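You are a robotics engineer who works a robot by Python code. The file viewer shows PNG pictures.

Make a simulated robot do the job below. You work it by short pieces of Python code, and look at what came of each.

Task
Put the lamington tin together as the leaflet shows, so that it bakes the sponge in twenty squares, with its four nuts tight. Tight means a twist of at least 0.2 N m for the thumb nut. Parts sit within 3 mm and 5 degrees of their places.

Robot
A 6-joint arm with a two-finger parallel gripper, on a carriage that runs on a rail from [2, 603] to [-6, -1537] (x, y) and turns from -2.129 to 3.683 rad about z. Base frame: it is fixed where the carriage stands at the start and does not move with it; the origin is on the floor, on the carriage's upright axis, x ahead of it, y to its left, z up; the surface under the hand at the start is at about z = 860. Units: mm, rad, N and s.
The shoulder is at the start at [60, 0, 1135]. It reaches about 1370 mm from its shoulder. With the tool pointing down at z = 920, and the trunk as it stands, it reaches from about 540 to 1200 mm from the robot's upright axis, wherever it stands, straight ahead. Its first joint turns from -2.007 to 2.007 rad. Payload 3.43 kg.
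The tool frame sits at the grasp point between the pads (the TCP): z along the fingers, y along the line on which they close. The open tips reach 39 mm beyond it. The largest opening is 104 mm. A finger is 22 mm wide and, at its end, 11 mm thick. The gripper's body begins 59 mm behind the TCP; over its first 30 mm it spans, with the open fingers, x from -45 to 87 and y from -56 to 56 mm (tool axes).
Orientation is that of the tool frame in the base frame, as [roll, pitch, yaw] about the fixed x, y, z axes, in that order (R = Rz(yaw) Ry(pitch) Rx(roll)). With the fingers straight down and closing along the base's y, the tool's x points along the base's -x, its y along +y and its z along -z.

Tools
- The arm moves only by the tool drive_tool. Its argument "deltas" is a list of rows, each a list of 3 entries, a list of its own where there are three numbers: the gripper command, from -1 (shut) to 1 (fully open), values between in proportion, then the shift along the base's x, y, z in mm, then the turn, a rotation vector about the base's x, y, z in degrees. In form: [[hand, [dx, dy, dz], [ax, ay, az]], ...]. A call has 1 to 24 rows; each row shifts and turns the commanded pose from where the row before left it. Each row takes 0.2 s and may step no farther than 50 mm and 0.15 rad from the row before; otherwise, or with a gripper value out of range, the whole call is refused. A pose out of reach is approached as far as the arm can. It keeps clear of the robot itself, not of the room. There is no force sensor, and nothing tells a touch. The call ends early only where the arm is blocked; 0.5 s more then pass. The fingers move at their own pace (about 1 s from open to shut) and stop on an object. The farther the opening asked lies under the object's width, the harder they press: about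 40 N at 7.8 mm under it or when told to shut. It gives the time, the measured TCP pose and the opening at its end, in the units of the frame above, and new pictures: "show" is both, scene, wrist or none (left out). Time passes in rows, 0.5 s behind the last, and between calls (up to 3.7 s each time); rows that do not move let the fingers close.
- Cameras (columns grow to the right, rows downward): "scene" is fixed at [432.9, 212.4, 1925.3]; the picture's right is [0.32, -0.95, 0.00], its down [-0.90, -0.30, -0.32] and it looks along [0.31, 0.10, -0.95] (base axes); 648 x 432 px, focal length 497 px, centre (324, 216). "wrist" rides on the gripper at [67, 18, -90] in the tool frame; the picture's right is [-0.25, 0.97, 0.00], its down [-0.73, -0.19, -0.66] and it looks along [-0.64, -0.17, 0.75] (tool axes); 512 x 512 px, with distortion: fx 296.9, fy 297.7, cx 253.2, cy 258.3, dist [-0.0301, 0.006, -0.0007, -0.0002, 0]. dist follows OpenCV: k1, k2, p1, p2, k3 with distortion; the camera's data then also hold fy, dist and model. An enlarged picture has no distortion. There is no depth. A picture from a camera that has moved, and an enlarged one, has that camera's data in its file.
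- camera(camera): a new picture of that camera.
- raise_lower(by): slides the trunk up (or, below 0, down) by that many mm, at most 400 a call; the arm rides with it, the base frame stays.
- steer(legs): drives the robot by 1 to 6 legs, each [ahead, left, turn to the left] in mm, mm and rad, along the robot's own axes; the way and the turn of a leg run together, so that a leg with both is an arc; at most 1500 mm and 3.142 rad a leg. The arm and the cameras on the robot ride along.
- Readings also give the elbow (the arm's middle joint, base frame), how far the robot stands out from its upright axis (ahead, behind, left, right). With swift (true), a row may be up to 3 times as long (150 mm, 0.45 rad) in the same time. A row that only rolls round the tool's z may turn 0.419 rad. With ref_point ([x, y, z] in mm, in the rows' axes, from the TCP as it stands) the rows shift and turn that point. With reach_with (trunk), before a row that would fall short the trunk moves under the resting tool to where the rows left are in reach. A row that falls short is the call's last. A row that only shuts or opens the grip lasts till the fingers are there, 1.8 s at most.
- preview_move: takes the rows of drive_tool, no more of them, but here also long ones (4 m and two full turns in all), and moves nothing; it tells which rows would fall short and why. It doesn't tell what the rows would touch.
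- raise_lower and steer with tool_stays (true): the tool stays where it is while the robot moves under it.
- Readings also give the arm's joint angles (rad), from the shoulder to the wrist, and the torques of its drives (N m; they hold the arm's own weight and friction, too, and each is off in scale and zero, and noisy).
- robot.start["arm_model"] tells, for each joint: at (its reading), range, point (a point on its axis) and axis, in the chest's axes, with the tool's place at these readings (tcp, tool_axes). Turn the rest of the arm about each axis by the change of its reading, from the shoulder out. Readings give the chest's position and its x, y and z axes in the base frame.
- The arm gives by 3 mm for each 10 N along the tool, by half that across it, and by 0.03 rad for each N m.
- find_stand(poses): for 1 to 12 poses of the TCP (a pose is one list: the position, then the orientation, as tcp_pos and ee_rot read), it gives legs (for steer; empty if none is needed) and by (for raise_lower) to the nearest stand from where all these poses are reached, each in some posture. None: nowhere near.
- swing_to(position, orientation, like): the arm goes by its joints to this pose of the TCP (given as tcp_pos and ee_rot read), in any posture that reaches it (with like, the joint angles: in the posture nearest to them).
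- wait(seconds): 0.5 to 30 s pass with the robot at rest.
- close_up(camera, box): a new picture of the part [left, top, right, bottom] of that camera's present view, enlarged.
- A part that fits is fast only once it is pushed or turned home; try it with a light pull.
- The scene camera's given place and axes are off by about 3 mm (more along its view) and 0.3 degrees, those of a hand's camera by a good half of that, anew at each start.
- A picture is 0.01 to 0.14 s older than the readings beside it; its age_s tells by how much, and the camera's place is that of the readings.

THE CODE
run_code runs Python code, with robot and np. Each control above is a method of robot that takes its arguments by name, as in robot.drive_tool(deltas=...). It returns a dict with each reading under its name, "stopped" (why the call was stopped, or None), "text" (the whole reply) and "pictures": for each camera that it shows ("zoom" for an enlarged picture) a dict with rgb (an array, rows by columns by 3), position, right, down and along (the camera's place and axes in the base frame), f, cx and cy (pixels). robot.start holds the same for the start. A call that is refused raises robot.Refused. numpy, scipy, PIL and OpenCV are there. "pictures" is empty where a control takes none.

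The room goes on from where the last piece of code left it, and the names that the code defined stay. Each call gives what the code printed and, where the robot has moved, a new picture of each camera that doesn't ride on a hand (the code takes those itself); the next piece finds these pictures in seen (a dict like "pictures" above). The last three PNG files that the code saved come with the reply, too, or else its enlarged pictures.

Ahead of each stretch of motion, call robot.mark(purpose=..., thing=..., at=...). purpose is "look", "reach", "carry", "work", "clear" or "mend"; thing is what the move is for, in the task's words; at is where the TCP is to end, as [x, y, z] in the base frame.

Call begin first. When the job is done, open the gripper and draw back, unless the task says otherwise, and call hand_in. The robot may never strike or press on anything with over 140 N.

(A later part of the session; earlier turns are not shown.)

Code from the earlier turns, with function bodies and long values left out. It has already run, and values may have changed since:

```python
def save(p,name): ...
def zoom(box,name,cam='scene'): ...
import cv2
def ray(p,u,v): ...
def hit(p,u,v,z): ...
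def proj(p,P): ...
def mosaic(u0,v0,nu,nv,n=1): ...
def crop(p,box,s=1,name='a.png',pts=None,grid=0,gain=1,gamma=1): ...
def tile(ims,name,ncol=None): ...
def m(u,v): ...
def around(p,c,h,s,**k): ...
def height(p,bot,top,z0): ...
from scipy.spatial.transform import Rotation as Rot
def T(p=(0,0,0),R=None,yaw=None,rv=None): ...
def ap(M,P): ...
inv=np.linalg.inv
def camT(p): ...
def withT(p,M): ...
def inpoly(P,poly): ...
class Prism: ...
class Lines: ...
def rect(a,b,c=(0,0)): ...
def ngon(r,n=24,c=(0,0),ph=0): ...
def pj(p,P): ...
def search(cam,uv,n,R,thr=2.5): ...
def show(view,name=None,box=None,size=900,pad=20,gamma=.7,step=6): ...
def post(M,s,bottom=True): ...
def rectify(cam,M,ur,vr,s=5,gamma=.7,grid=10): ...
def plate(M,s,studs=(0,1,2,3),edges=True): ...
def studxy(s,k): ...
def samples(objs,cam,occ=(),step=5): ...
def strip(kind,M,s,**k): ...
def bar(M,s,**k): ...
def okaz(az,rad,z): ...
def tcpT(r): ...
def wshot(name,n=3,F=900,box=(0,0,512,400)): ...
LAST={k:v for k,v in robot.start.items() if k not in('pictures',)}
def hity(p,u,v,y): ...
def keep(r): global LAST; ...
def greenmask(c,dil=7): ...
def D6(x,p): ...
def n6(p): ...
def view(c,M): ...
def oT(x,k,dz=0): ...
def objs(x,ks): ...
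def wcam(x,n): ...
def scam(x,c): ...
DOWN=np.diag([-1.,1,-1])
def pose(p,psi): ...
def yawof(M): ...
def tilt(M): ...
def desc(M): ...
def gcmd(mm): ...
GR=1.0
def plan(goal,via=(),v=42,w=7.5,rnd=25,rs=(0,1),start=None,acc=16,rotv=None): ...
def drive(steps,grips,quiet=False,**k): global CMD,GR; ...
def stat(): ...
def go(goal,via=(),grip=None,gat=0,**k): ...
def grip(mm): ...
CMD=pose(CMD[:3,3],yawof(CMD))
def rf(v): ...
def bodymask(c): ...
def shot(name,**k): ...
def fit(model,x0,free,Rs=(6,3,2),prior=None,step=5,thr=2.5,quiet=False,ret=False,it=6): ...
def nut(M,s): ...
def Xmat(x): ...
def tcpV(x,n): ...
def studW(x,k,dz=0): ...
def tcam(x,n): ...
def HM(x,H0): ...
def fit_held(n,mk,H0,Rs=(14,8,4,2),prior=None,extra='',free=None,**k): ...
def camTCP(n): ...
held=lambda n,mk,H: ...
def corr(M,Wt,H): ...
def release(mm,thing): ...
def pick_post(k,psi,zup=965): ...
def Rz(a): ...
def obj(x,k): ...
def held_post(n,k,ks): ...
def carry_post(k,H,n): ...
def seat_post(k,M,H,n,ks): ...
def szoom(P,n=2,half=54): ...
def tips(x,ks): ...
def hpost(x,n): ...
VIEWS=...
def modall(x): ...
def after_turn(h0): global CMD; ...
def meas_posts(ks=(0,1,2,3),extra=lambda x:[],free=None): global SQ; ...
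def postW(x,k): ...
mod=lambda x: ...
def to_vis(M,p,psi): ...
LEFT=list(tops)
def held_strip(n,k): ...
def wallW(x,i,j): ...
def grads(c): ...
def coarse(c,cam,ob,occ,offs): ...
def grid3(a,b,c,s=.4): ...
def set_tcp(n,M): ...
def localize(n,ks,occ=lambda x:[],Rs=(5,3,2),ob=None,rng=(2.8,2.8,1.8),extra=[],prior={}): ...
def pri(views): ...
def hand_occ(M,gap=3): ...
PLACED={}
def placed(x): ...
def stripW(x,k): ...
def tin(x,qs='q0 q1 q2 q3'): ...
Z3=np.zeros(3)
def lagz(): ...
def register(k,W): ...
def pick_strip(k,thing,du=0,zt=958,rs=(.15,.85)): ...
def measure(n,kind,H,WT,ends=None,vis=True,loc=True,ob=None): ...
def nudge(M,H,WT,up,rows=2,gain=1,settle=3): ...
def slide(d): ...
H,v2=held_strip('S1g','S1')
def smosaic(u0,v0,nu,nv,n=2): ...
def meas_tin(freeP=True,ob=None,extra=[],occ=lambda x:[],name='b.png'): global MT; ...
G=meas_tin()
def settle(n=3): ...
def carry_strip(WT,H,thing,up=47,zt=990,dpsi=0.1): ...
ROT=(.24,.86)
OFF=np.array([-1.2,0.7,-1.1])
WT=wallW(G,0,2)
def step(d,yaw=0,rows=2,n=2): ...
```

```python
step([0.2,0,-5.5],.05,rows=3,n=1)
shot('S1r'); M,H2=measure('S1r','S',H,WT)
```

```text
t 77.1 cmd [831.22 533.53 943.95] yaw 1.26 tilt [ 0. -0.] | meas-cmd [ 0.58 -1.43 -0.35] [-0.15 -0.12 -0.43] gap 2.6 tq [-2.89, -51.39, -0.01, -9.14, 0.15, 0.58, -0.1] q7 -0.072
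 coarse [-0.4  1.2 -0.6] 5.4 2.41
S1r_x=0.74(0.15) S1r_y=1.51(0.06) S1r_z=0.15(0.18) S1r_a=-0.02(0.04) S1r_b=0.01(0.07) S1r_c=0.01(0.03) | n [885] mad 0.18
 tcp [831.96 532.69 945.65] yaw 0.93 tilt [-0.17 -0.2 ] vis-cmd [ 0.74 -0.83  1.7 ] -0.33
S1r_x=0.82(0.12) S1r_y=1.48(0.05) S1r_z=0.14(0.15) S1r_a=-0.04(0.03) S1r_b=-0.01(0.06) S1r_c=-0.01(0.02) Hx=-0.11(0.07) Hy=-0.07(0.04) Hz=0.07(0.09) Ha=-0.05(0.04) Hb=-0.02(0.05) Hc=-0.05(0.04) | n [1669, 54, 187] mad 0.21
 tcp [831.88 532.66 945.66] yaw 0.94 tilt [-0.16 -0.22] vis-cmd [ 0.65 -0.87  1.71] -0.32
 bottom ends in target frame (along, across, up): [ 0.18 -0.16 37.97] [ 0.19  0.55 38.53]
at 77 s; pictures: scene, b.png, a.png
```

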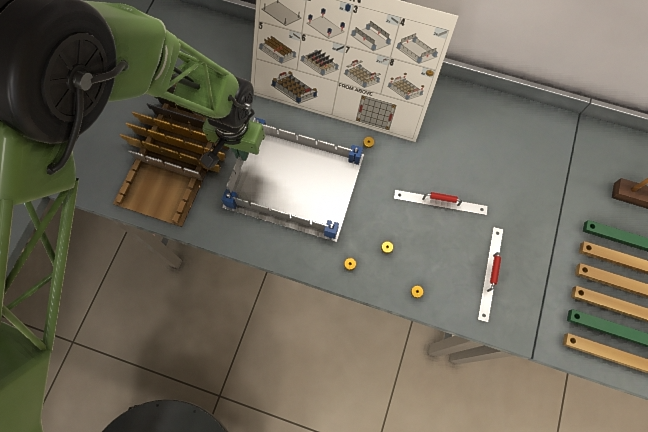

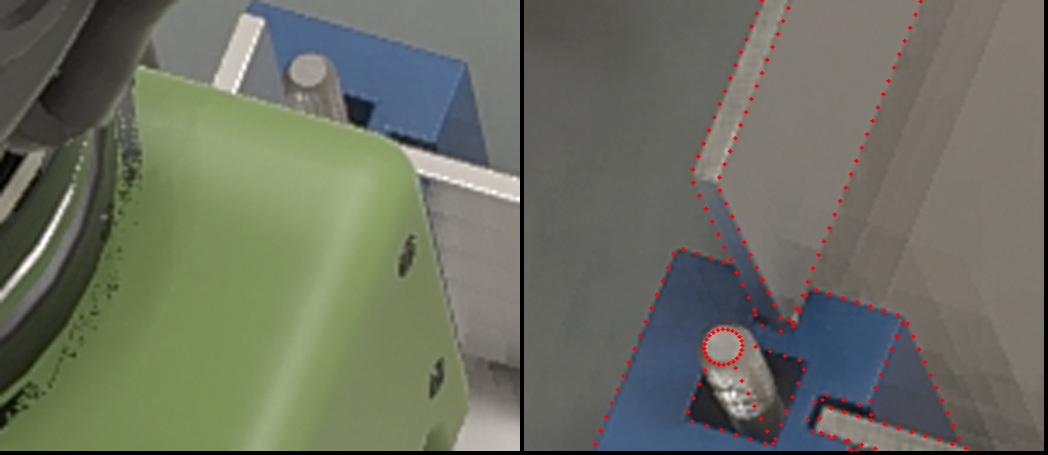

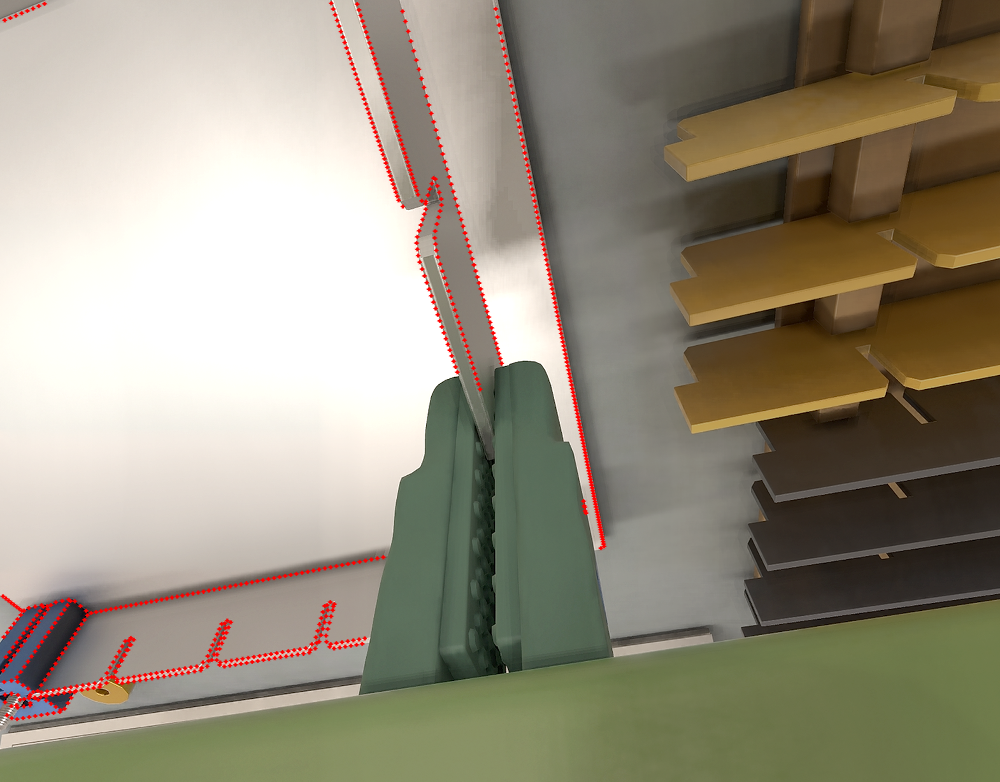

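```python
slide(38.4)
shot('S1d'); M,H2=measure('S1d','S',H,WT)
up=(inv(WT)@M@H2)[2,3]
if up<1.3:
    register('S1',M@H2); release(17,'short wall'); pick_strip('S2','short wall')
    H,v2=held_strip('S2g','S2'); VIEWS['S2g']=' '.join(LEFT)
    G=meas_tin(name='c.png')
```

```text
t 78.7 cmd [831.22 533.53 905.55] yaw 1.26 tilt [ 0. -0.] | meas-cmd [-0.82 -0.43  2.05] [-0.15 -0.12 -0.43] gap 2.6 tq [-1.78, -51.28, 0.58, -7.89, 0.32, 0.57, 0.01] q7 -0.072
 coarse [ 0.   0.4 -1.2] 5.16 1.61
S1d_x=0.00(0.15) S1d_y=0.17(0.05) S1d_z=1.04(0.25) S1d_a=0.03(0.06) S1d_b=0.01(0.09) S1d_c=-0.07(0.02) | n [431] mad 0.09
 tcp [831.41 531.73 907.54] yaw 0.98 tilt [-0.17 -0.19] vis-cmd [ 0.18 -1.8   2.  ] -0.28
S1d_x=0.00(0.14) S1d_y=0.18(0.05) S1d_z=0.84(0.23) S1d_a=0.03(0.05) S1d_b=0.10(0.08) S1d_c=-0.07(0.02) Hx=-0.07(0.07) Hy=-0.06(0.04) Hz=-0.07(0.10) Ha=0.01(0.05) Hb=0.01(0.05) Hc=-0.03(0.04) | n [1025, 51, 139] mad 0.23
 tcp [831.4  531.73 907.74] yaw 0.98 tilt [-0.16 -0.11] vis-cmd [ 0.18 -1.79  2.2 ] -0.28
 bottom ends in target frame (along, across, up): [-0.46 -1.09 -0.02] [-0.45 -0.43  0.96]
S1 [ -0.183 116.806  42.055]
t 83.7 cmd [767.38 702.14 904.5 ] yaw 89.91 tilt [ 0. -0.] | meas-cmd [ 1.92 -0.54  0.3 ] [-0.06 -0.03 -0.44] gap 16.6 tq [-1.76, -48.71, 0.76, -6.71, 0.27, 0.14, 0.07] q7 -1.388
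t 84.4 cmd [767.38 702.14 904.5 ] yaw 89.91 tilt [ 0. -0.] | meas-cmd [ 1.82 -0.44  0.4 ] [-0.06 -0.15 -0.44] gap 2.7 tq [-1.52, -49.26, 1.05, -7.03, 0.34, 0.47, 0.0] q7 -1.388
 coarse [-1.2 -2.4 -0. ] 4.74 1.41
S2g_x=2.17(0.03) S2g_y=1.09(0.03) S2g_z=-0.13(0.06) S2g_a=-0.01(0.03) S2g_b=-0.01(0.03) S2g_c=0.05(0.02) | n [1906] mad 0.26
 tcp [768.24 700.45 905.51] yaw 89.44 tilt [ 0.05 -0.09] vis-cmd [ 0.86 -1.69  1.01] -0.47
 from map [-1.09 -0.03 -1.62] [-0.09  0.05 -0.37]
Hx=-0.03(0.09) Hy=-0.00(0.05) Hz=0.03(0.19) Ha=0.01(0.05) Hb=-0.01(0.10) Hc=0.14(0.05) | n [365] mad 0.14
 held [-1.12 -0.04 -1.59] rot [-0.08  0.05 -0.23]
Px=834.86(0.05) Py=414.84(0.04) Pa=1.16(0.03) q0x=0.15(0.12) q0y=-0.05(0.11) q0a=0.06(0.43) q1x=-0.08(0.12) q1y=0.16(0.10) q1a=0.69(0.38) q2x=-0.05(0.12) q2y=-0.03(0.11) q2a=-0.31(0.45) q3x=-0.04(0.13) q3y=0.13(0.10) q3a=0.62(0.40) L1u=0.07(0.11) L1v=0.08(0.06) L1t=-0.05(0.04) L2u=-0.01(0.10) L2v=-0.03(0.06) L2t=-0.12(0.04) S1u=-0.00(0.20) S1v=0.53(0.07) S1t=-0.07(0.06) | n [3332] mad 0.18
   L1 [-94.21  -0.25  42.06] 90.12
   L2 [93.39 -0.24 42.06] 89.88
   S1 [ -0.18 117.33  42.06] -0.21
at 84 s; pictures: scene, b.png, a.png, c.png
```

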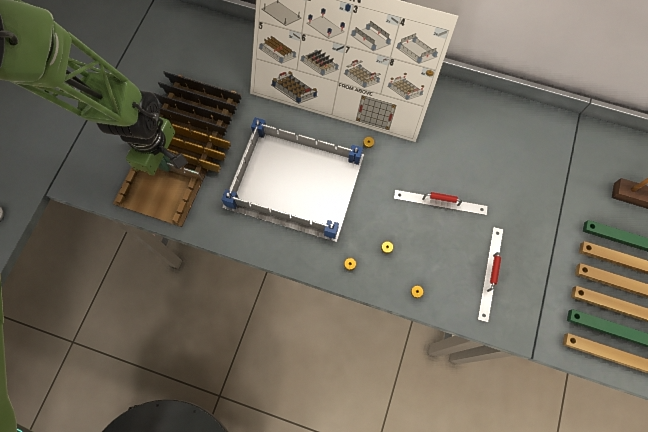

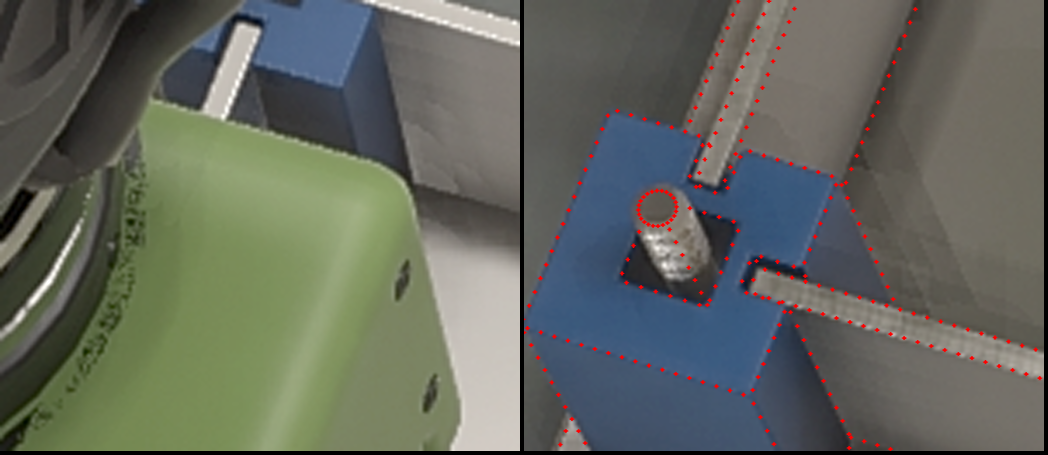

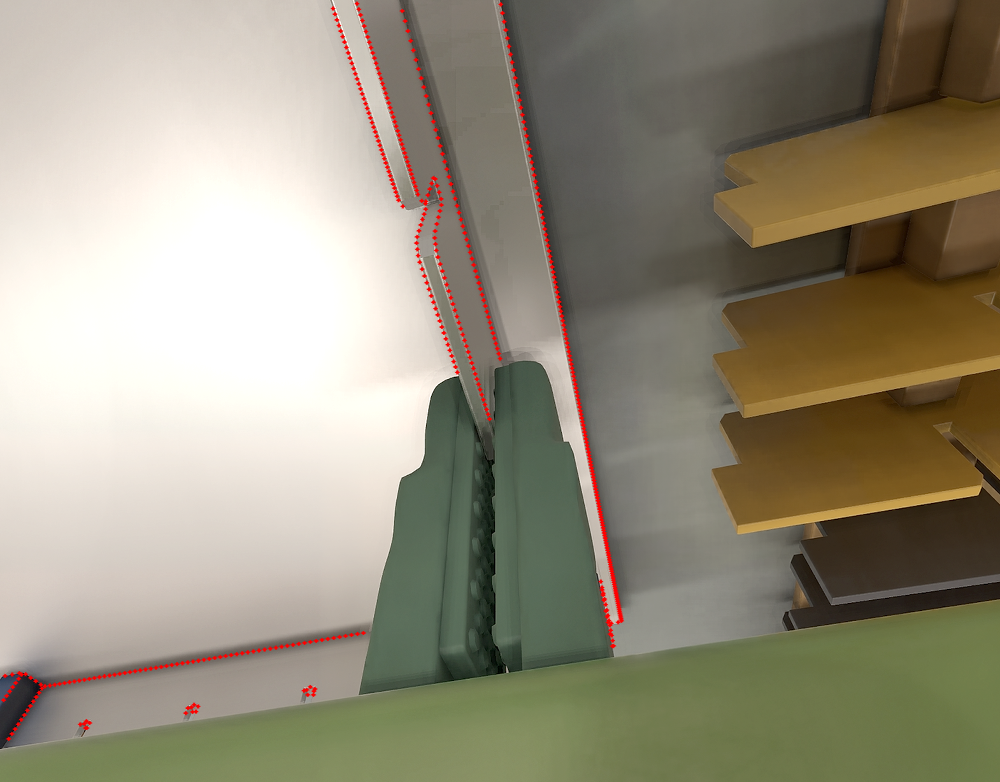

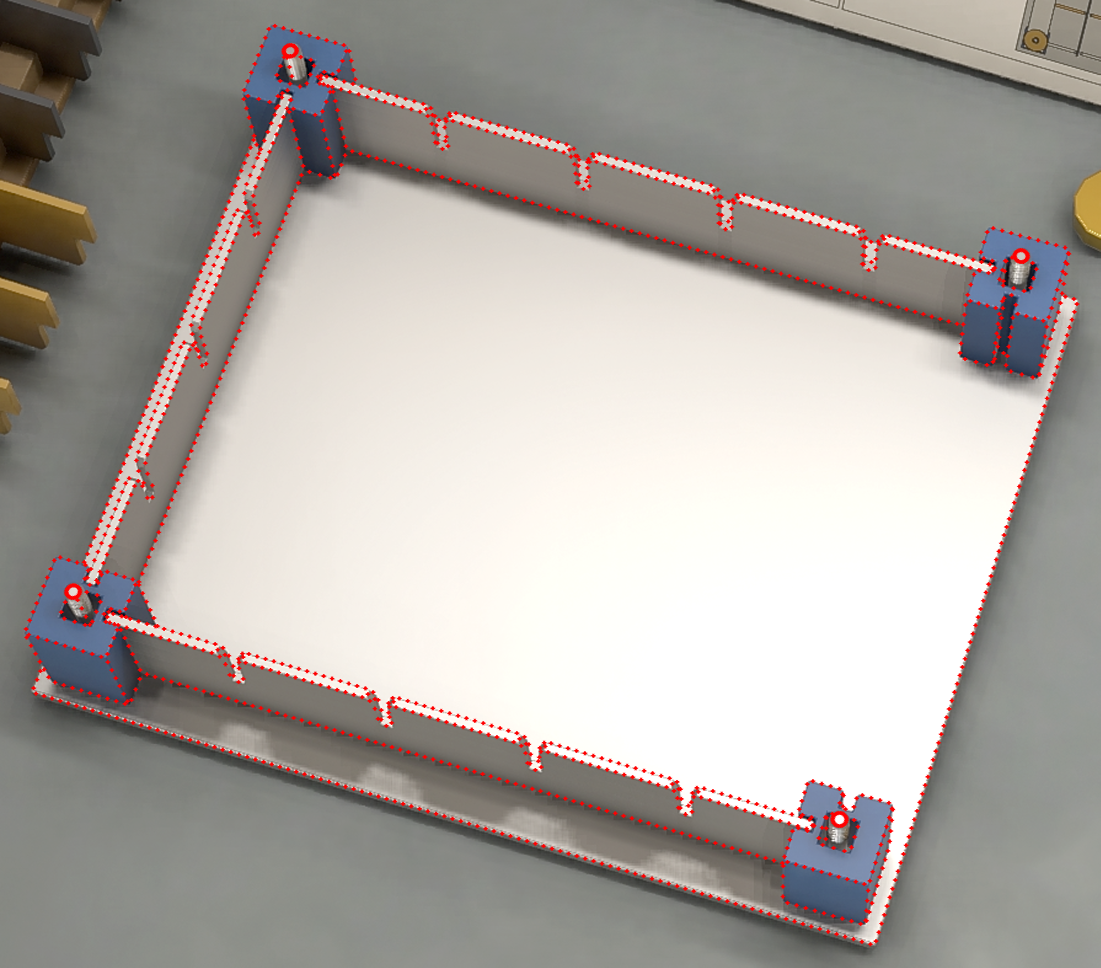

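```python
def fixH(H,yaw=-0.08):
    e=Rot.from_matrix(H[:3,:3]@DOWN).as_euler('xyz',degrees=True); e[2]=yaw
    return T(H[:3,3],Rot.from_euler('xyz',e,degrees=True).as_matrix()@DOWN)
H=fixH(H)
OFF=np.array([-0.6,1.0,-1.3]); ROT=(.2,.86)
WT=wallW(G,1,3); carry_strip(WT,H,'short wall',up=46)
shot('S2p'); M,H2=measure('S2p','S',H,WT)
```

```text
[836.07 297.49 906.73] yaw 1.09 tilt [-0.08 -0.05]
t 89.1 cmd [835.46 298.49 951.43] yaw 1.19 tilt [ 0. -0.] | meas-cmd [ 2.54 -2.09  1.97] [-0.15 -0.    0.04] gap 2.7 tq [-0.23, -53.38, 1.87, -10.84, 0.21, 0.3, 0.02] q7 -0.368
 coarse [ 0.4  0.4 -0.6] 4.59 1.97
S2p_x=-1.06(0.23) S2p_y=0.66(0.15) S2p_z=1.09(0.20) S2p_a=0.02(0.06) S2p_b=0.05(0.08) S2p_c=0.05(0.06) | n [552] mad 0.28
 tcp [837.51 296.66 953.22] yaw 1.14 tilt [-0.15 -0.01] vis-cmd [ 2.04 -1.83  1.79] -0.05
S2p_x=-1.13(0.17) S2p_y=0.68(0.06) S2p_z=1.10(0.15) S2p_a=0.02(0.04) S2p_b=0.07(0.07) S2p_c=0.04(0.03) Hx=0.08(0.08) Hy=0.04(0.05) Hz=0.02(0.10) Ha=0.14(0.05) Hb=-0.01(0.05) Hc=0.07(0.04) | n [1218, 27, 142] mad 0.29
 tcp [837.58 296.68 953.21] yaw 1.14 tilt [-0.15  0.01] vis-cmd [ 2.11 -1.81  1.79] -0.05
 bottom ends in target frame (along, across, up): [ 1.37 -0.98 46.39] [ 1.37 -0.91 46.55]
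at 89 s; pictures: scene, b.png, a.png
```

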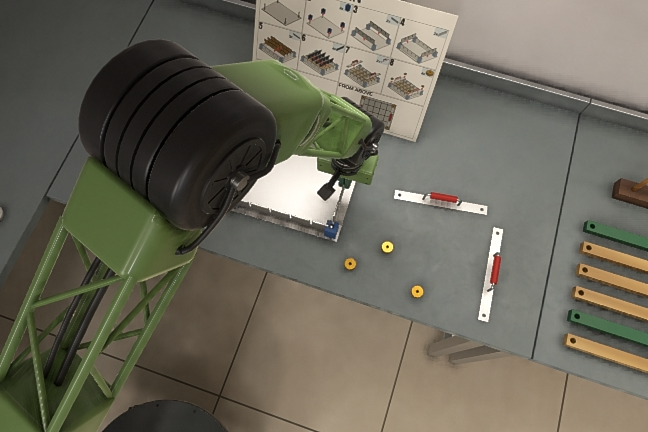

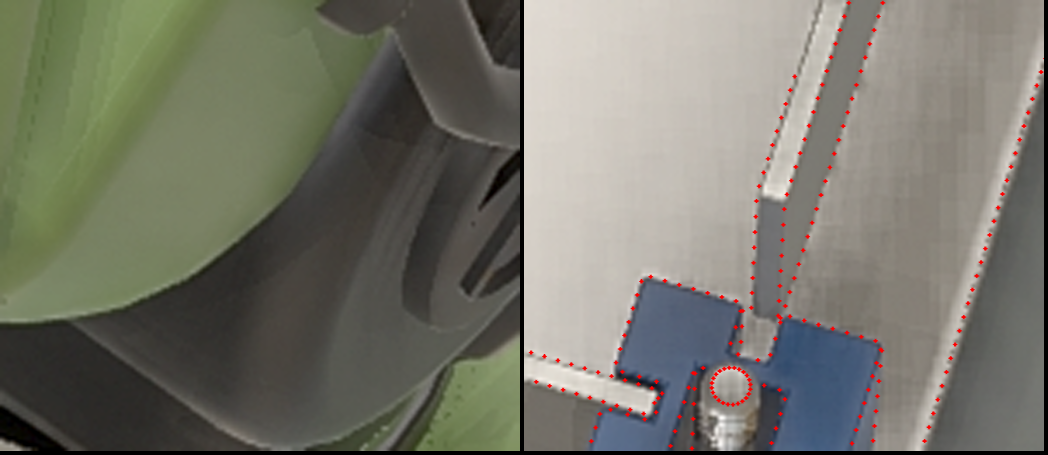

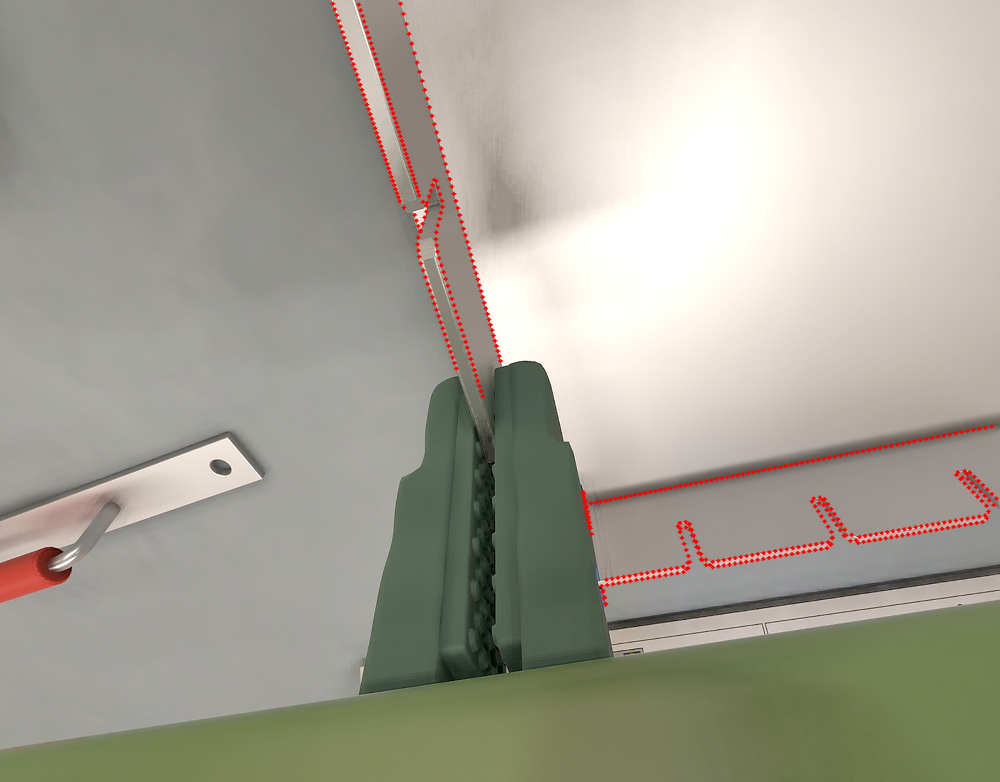

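```python
step([-1.25,0.8,-3.0],0)
shot('S2q'); M,H2=measure('S2q','S',H,WT,ob=lambda x:tin(x)+obj(x,'h1'))
```

```text
t 90.0 cmd [834.21 299.29 948.43] yaw 1.19 tilt [ 0. -0.] | meas-cmd [ 3.69 -1.69  3.07] [-0.15 -0.    0.04] gap 2.7 tq [-2.63, -53.66, -1.08, -10.0, 0.52, 0.29, 0.03] q7 -0.368
 coarse [-0.4  0.   0.6] 4.71 2.16
S2q_x=0.19(0.13) S2q_y=0.08(0.12) S2q_z=-0.58(0.12) S2q_a=-0.01(0.04) S2q_b=0.04(0.08) S2q_c=0.07(0.03) | n [702] mad 0.31
 tcp [836.21 297.29 950.49] yaw 1.14 tilt [-0.1 -0.1] vis-cmd [ 2.   -2.    2.06] -0.06
S2q_x=0.18(0.12) S2q_y=0.04(0.06) S2q_z=-0.60(0.11) S2q_a=-0.02(0.03) S2q_b=0.05(0.07) S2q_c=0.06(0.02) Hx=0.07(0.08) Hy=0.03(0.05) Hz=0.02(0.10) Ha=0.13(0.05) Hb=-0.01(0.05) Hc=0.08(0.04) | n [1414, 27, 137] mad 0.33
 tcp [836.22 297.26 950.51] yaw 1.14 tilt [-0.1  -0.09] vis-cmd [ 2.01 -2.03  2.08] -0.05
 bottom ends in target frame (along, across, up): [ 0.11 -0.36 43.84] [ 0.11 -0.26 43.68]
at 90 s; pictures: scene, b.png, a.png
```

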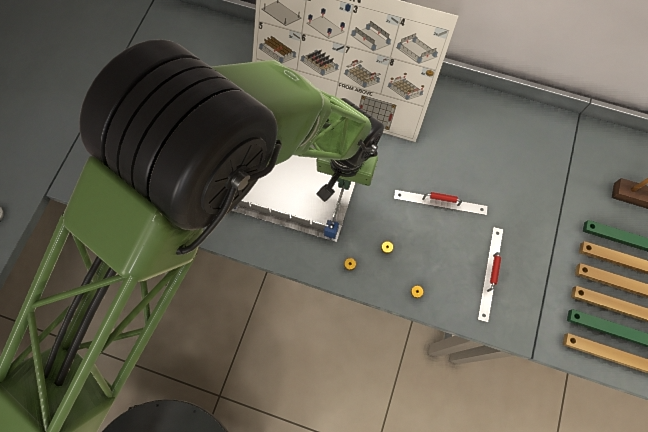

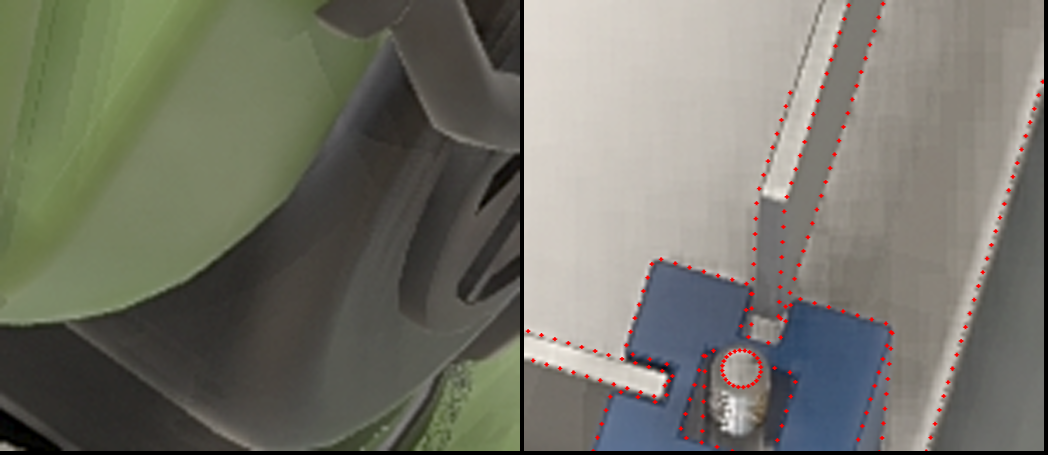

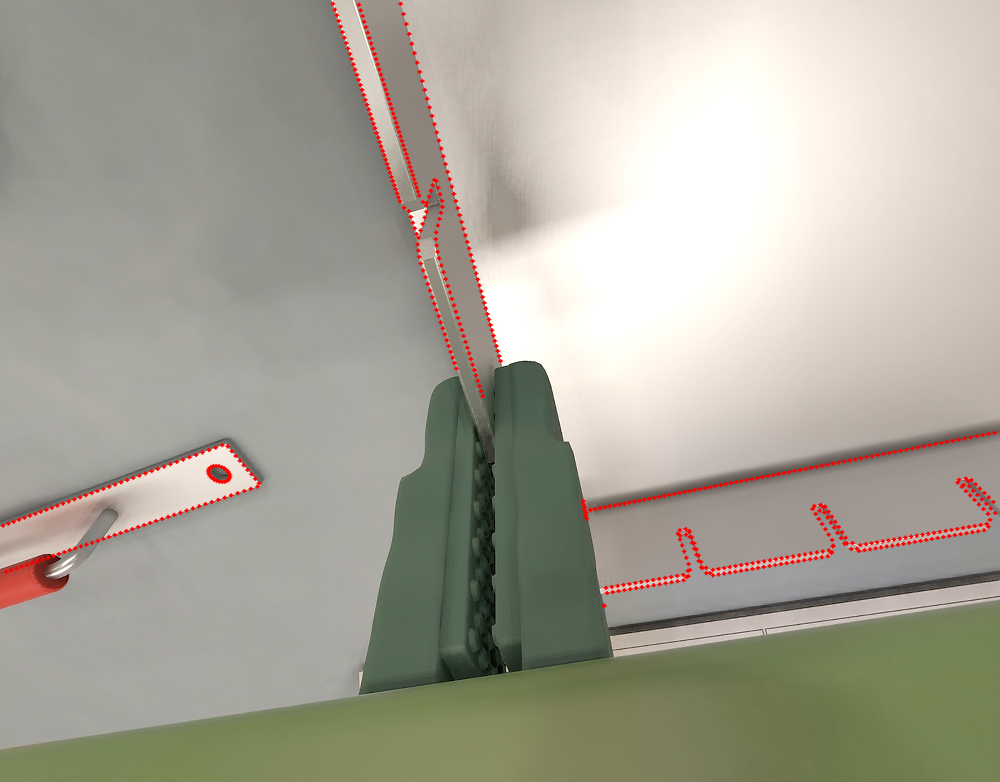

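```python
step([0,0,-6.0],0,rows=2,n=1)
ob=lambda x:tin(x)+obj(x,'h1')
shot('S2r'); M,H2=measure('S2r','S',H,WT,ob=ob)
up=(inv(WT)@M@H2)[2,3]; print(up)
if up<39.2 and abs(LAST['joint torques'][5]-.35)<.5:
    slide(up+.4); shot('S2d'); M,H2=measure('S2d','S',H,WT,ob=ob)
```

```text
t 90.7 cmd [834.21 299.29 942.43] yaw 1.19 tilt [ 0. -0.] | meas-cmd [ 2.69 -1.79  0.47] [-0.15 -0.    0.04] gap 2.7 tq [-1.32, -55.12, -0.45, -10.3, 0.06, 0.44, -0.08] q7 -0.368
 coarse [0.4 1.2 0.6] 4.79 1.98
S2r_x=-0.74(0.13) S2r_y=1.15(0.11) S2r_z=-0.34(0.12) S2r_a=-0.04(0.04) S2r_b=0.03(0.08) S2r_c=0.00(0.03) | n [694] mad 0.32
 tcp [836.29 297.29 944.26] yaw 1.12 tilt [-0.14 -0.11] vis-cmd [ 2.07 -1.99  1.83] -0.07
S2r_x=-0.74(0.11) S2r_y=1.13(0.06) S2r_z=-0.36(0.11) S2r_a=-0.05(0.03) S2r_b=0.03(0.07) S2r_c=-0.00(0.02) Hx=-0.08(0.07) Hy=-0.03(0.05) Hz=0.01(0.10) Ha=-0.06(0.04) Hb=-0.00(0.05) Hc=-0.02(0.05) | n [1420, 28, 135] mad 0.30
 tcp [836.29 297.27 944.28] yaw 1.13 tilt [-0.13 -0.11] vis-cmd [ 2.07 -2.01  1.85] -0.07
 bottom ends in target frame (along, across, up): [ 0.34 -0.17 37.63] [ 0.34 -0.32 37.46]
37.542601138715646
t 92.4 cmd [834.21 299.29 904.48] yaw 1.19 tilt [ 0. -0.] | meas-cmd [ 1.39 -1.09  1.32] [-0.15 -0.    0.04] gap 2.7 tq [-0.04, -53.73, 0.59, -8.88, 0.59, 0.07, -0.29] q7 -0.367
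 coarse [-0.8  0.8 -0. ] 4.54 2.02
S2d_x=0.94(0.14) S2d_y=1.06(0.06) S2d_z=-0.34(0.16) S2d_a=0.11(0.03) S2d_b=-0.02(0.08) S2d_c=-0.02(0.03) | n [398] mad 0.20
 tcp [835.74 297.41 906.59] yaw 1.16 tilt [-0.14 -0.05] vis-cmd [ 1.53 -1.87  2.1 ] -0.04
S2d_x=0.97(0.12) S2d_y=1.08(0.05) S2d_z=-0.39(0.13) S2d_a=0.12(0.03) S2d_b=-0.01(0.08) S2d_c=-0.02(0.03) Hx=-0.10(0.07) Hy=-0.06(0.04) Hz=-0.01(0.10) Ha=-0.00(0.05) Hb=0.00(0.05) Hc=-0.01(0.04) | n [983, 27, 104] mad 0.24
 tcp [835.71 297.44 906.64] yaw 1.16 tilt [-0.15 -0.04] vis-cmd [ 1.49 -1.85  2.15] -0.04
 bottom ends in target frame (along, across, up): [-0.26 -0.04 -0.09] [-0.26 -0.25 -0.07]
at 92 s; pictures: scene, b.png, a.png
```

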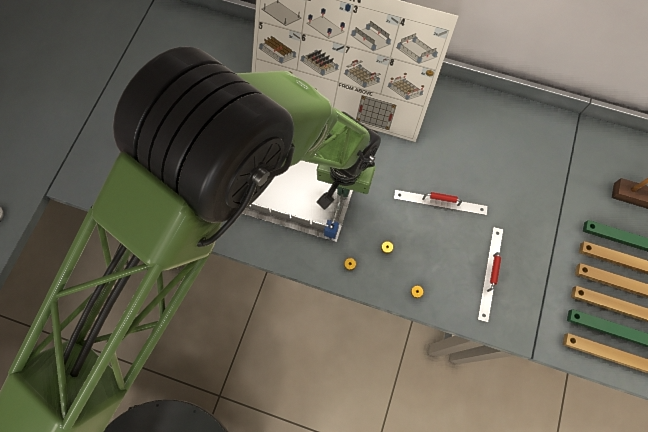

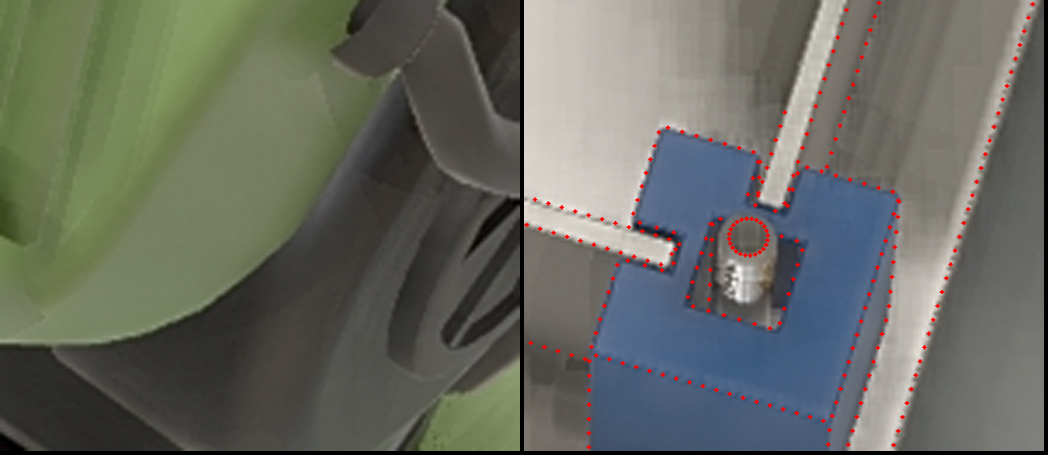

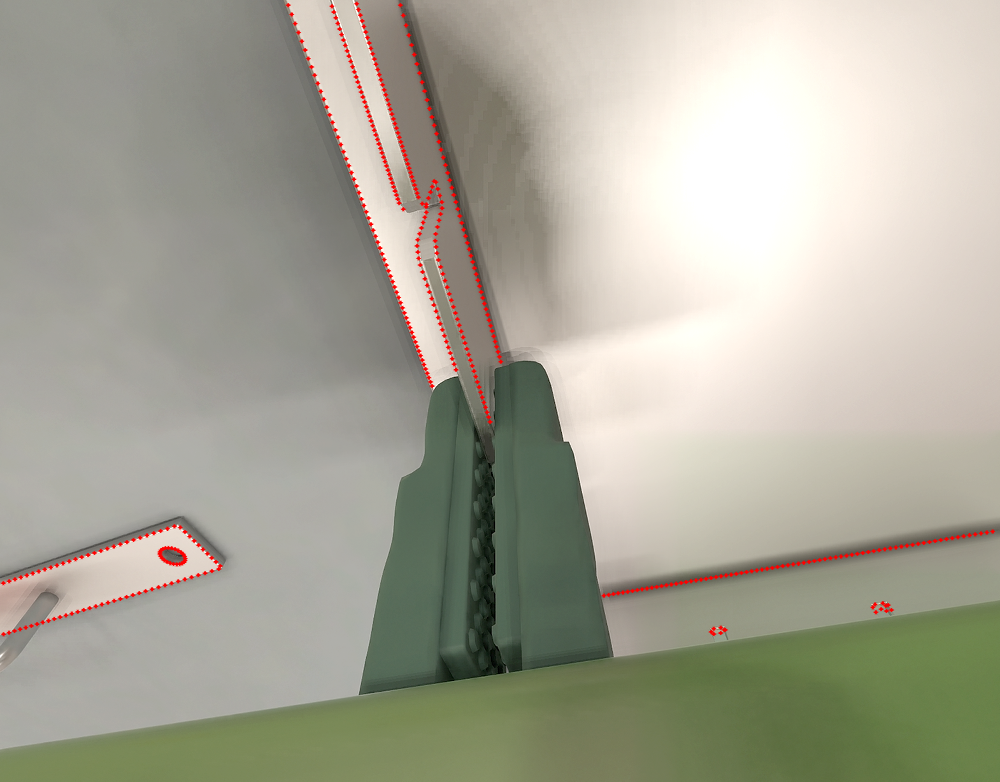

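```python
register('S2',M@H2); ROFF=np.array([-0.9,1.0,-1.2])
release(17,'short wall'); pick_strip('G1','long divider')
H,v2=held_strip('G1g','G1'); VIEWS['G1g']=' '.join(LEFT); H=fixH(H)
G=meas_tin(name='c.png')
def divW(x,a,b,u):
    A,B=ap(stripW(x,a),[u,0,0]),ap(stripW(x,b),[u,0,0]); d=A-B
    return T((A+B)/2,yaw=np.degrees(np.arctan2(d[1],d[0])))
if LAST['finger_gap']>2 and abs(H[0,3])<3:
    OFF=np.array([-1.3,1.0,-1.3]); ROT=(.2,.86)
    WT=divW(G,'S1','S2',-G['pit']); carry_strip(WT,H,'long divider',up=47)
    shot('G1p'); M,H2=measure('G1p','G',H,WT)
```

```text
S2 [  -0.319 -117.494   42.055]
t 97.4 cmd [798.39 702.46 904.5 ] yaw 89.92 tilt [ 0. -0.] | meas-cmd [ 1.51 -0.96  1.7 ] [ 0.11 -0.26 -0.11] gap 16.6 tq [-0.63, -51.05, -0.09, -6.67, 0.43, 0.38, -0.1] q7 -1.407
t 98.1 cmd [798.39 702.46 904.5 ] yaw 89.92 tilt [ 0. -0.] | meas-cmd [ 1.01 -1.06  1.4 ] [ 0.11 -0.21 -0.11] gap 3.2 tq [-1.04, -51.83, -0.35, -9.12, 0.25, -0.22, -0.01] q7 -1.408
 coarse [-1.6 -0.4  0.6] 4.9 1.51
G1g_x=0.19(0.03) G1g_y=1.27(0.03) G1g_z=-0.53(0.05) G1g_a=-0.05(0.02) G1g_b=-0.12(0.03) G1g_c=0.04(0.02) | n [1884] mad 0.29
 tcp [799.95 700.87 905.78] yaw 89.74 tilt [ 0.2  -0.12] vis-cmd [ 1.56 -1.6   1.28] -0.18
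 from map [-0.6   0.66 -1.36] [-0.12  0.2  -0.08]
Hx=0.02(0.04) Hy=-0.77(0.04) Hz=-0.04(0.13) Ha=-0.16(0.05) Hb=0.01(0.09) Hc=0.00(0.04) | n [401] mad 0.15
 held [-0.57 -0.11 -1.4 ] rot [-0.28  0.21 -0.08]
Px=834.86(0.05) Py=414.84(0.04) Pa=1.16(0.03) q0x=0.14(0.12) q0y=-0.04(0.11) q0a=0.16(0.43) q1x=-0.07(0.12) q1y=0.19(0.10) q1a=0.53(0.38) q2x=-0.06(0.12) q2y=-0.03(0.11) q2a=-0.28(0.44) q3x=-0.00(0.13) q3y=0.11(0.10) q3a=0.61(0.41) L1u=0.07(0.11) L1v=0.08(0.06) L1t=-0.05(0.04) L2u=-0.00(0.10) L2v=-0.06(0.06) L2t=-0.10(0.04) S1u=-0.00(0.20) S1v=0.53(0.07) S1t=-0.07(0.06) S2u=0.02(0.57) S2v=-0.09(0.06) S2t=-0.11(0.05) | n [3745] mad 0.18
   L1 [-94.21  -0.25  42.06] 90.12
   L2 [93.42 -0.23 42.06] 89.9
   S1 [ -0.18 117.33  42.06] -0.21
   S2 [  -0.3  -117.58   42.06] -0.03
[787.53 413.29 906.91] yaw 91.06 tilt [ 0.21 -0.27]
t 101.1 cmd [786.22 414.28 952.61] yaw 91.16 tilt [ 0. -0.] | meas-cmd [ 1.88 -1.58  1.49] [ 0.17  0.04 -0.02] gap 2.9 tq [-1.86, -48.87, -0.74, -6.99, 0.18, 0.29, -0.29] q7 -1.826
 coarse [-0.8 -0.8 -0. ] 4.5 1.74
G1p_x=0.89(0.05) G1p_y=0.81(0.04) G1p_z=0.09(0.05) G1p_a=0.02(0.02) G1p_b=-0.06(0.03) G1p_c=-0.02(0.01) | n [1931] mad 0.23
 tcp [787.92 412.64 954.62] yaw 91.10 tilt [ 0.32 -0.06] vis-cmd [ 1.7  -1.64  2.01] -0.06
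G1p_x=0.89(0.04) G1p_y=0.85(0.03) G1p_z=0.14(0.04) G1p_a=0.04(0.02) G1p_b=-0.07(0.02) G1p_c=-0.01(0.01) Hx=-0.03(0.03) Hy=0.02(0.03) Hz=-0.00(0.08) Ha=0.12(0.04) Hb=-0.00(0.05) Hc=0.02(0.03) | n [3116, 126, 112] mad 0.23
 tcp [787.88 412.64 954.57] yaw 91.09 tilt [ 0.33 -0.08] vis-cmd [ 1.66 -1.64  1.96] -0.06
 bottom ends in target frame (along, across, up): [-0.54 -0.25 47.93] [-0.54 -0.31 47.41]
at 101 s; pictures: scene, c.png, b.png, a.png
```

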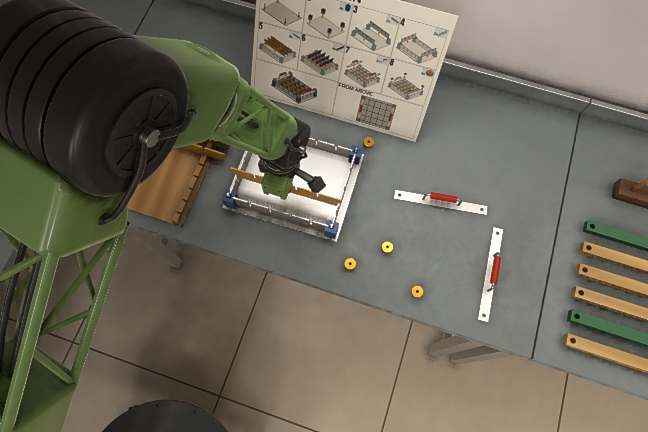

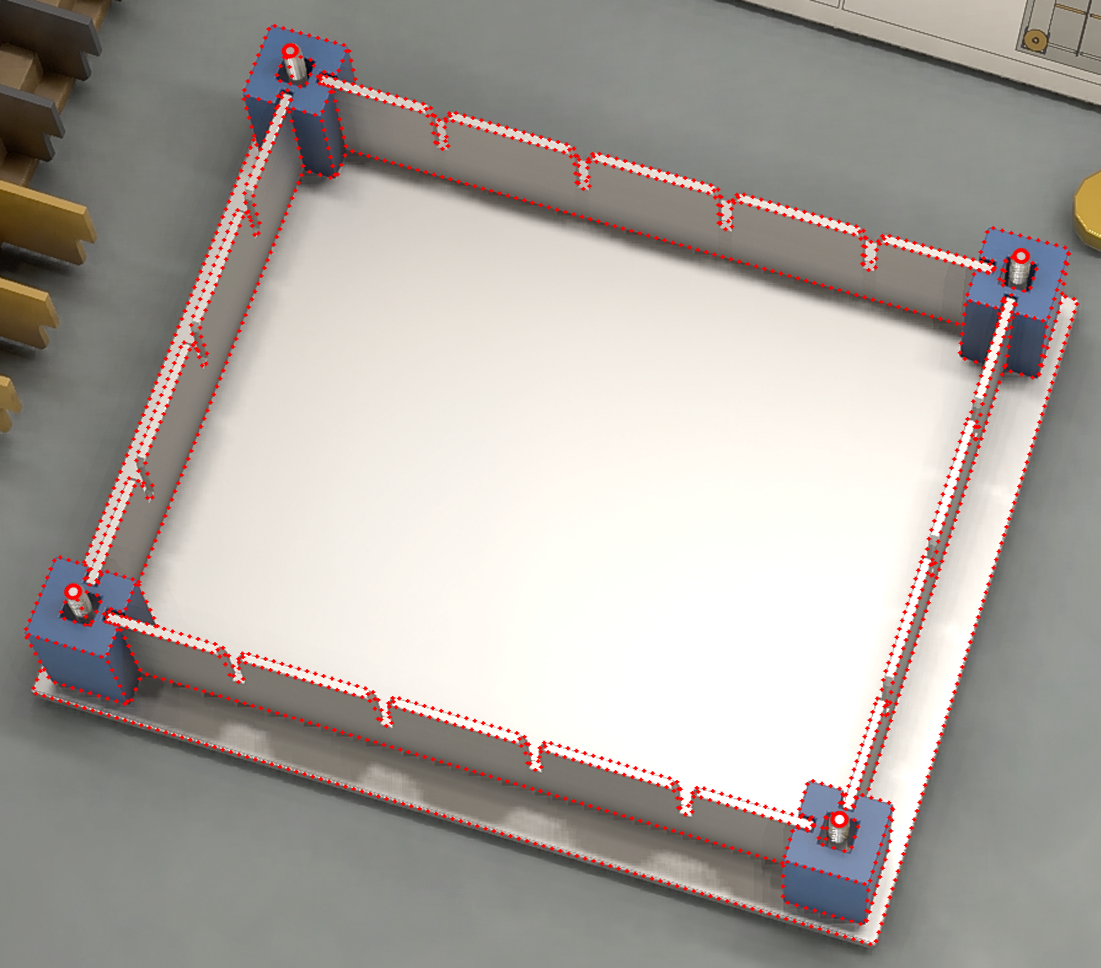

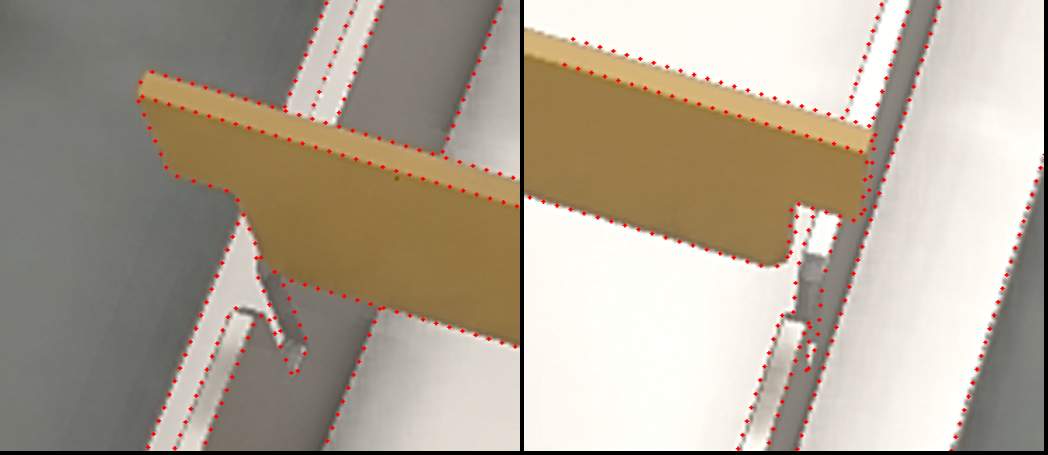

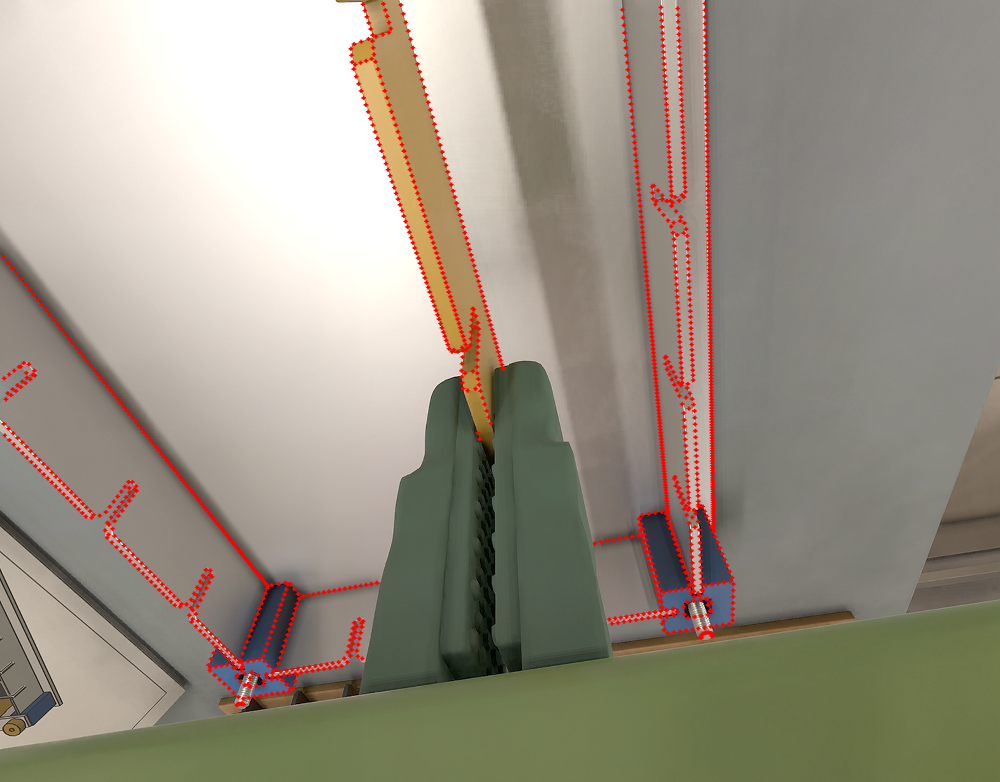

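```python
def insert_div(n,kind,M,H,H2,WT,ob=None):
    W=M@H2; E=inv(WT)@W; up=E[2,3]; b=ap(W,[0,0,-30]); d=ap(WT,[0,0,up-30])-b; da=-np.degrees(np.arctan2(E[1,0],E[0,0])); print(' fix',d.round(2),round(da,2))
    dz=np.array([3,5,6,6,5,4,3.]); dz*=(up-15)/dz.sum()
    st=[(np.array([0,0,-z]),Z3) for z in dz]; st[0]=(st[0][0]+[d[0]*.85,d[1]*.85,0],np.array([0,0,da*.6 if abs(da)>.15 else 0]))
    drive(st,GR)
    tq=LAST['joint torques']
    if lagz()>4.2 or abs(tq[5]-.35)>.9 or abs(tq[4]-.3)>.9: print('CHECK'); shot(n+'x'); return measure(n+'x',kind,H,WT,ob=ob)+(False,)
    drive([(np.array([0,0,-z]),Z3) for z in (4.5,5.5,3.8,1.6)],GR)
    shot(n); M,H2=measure(n,kind,H,WT,ob=ob); return M,H2,(inv(WT)@M@H2)[2,3]<1.2
M,H2,ok=insert_div('G1d','G',M,H,H2,WT); print(ok)
```

```text
fix [-0.31  0.55 -0.  ] -0.01
t 102.9 cmd [785.96 414.76 919.95] yaw 91.16 tilt [ 0. -0.] | meas-cmd [ 3.14 -2.16  1.45] [ 0.17  0.04 -0.02] gap 2.9 tq [-1.9, -50.59, -0.04, -7.37, 0.13, 0.32, -0.06] q7 -1.827
t 104.0 cmd [785.96 414.76 904.55] yaw 91.16 tilt [ 0. -0.] | meas-cmd [ 3.14 -0.76  3.65] [ 0.06  0.04 -0.02] gap 2.9 tq [-1.0, -50.06, -0.35, -5.44, -0.19, -0.01, 0.82] q7 -1.824
 coarse [-0.4 -0.4 -0. ] 3.79 1.31
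G1d_x=0.52(0.04) G1d_y=0.48(0.03) G1d_z=-0.14(0.07) G1d_a=-0.09(0.02) G1d_b=-0.04(0.04) G1d_c=0.00(0.02) | n [1302] mad 0.29
 tcp [788.11 412.44 906.83] yaw 91.09 tilt [ 0.25 -0.08] vis-cmd [ 2.16 -2.32  2.28] -0.06
G1d_x=0.50(0.03) G1d_y=0.52(0.02) G1d_z=-0.07(0.05) G1d_a=-0.07(0.02) G1d_b=-0.07(0.03) G1d_c=0.01(0.01) Hx=-0.04(0.04) Hy=0.03(0.03) Hz=-0.00(0.08) Ha=0.14(0.06) Hb=0.00(0.05) Hc=0.00(0.03) | n [2223, 103, 76] mad 0.28
 tcp [788.08 412.46 906.76] yaw 91.08 tilt [ 0.27 -0.09] vis-cmd [ 2.12 -2.3   2.21] -0.07
 bottom ends in target frame (along, across, up): [-0.76 -0.43 -0.01] [-0.76 -0.54 -0.28]
True
at 104 s; pictures: scene, b.png, a.png
```

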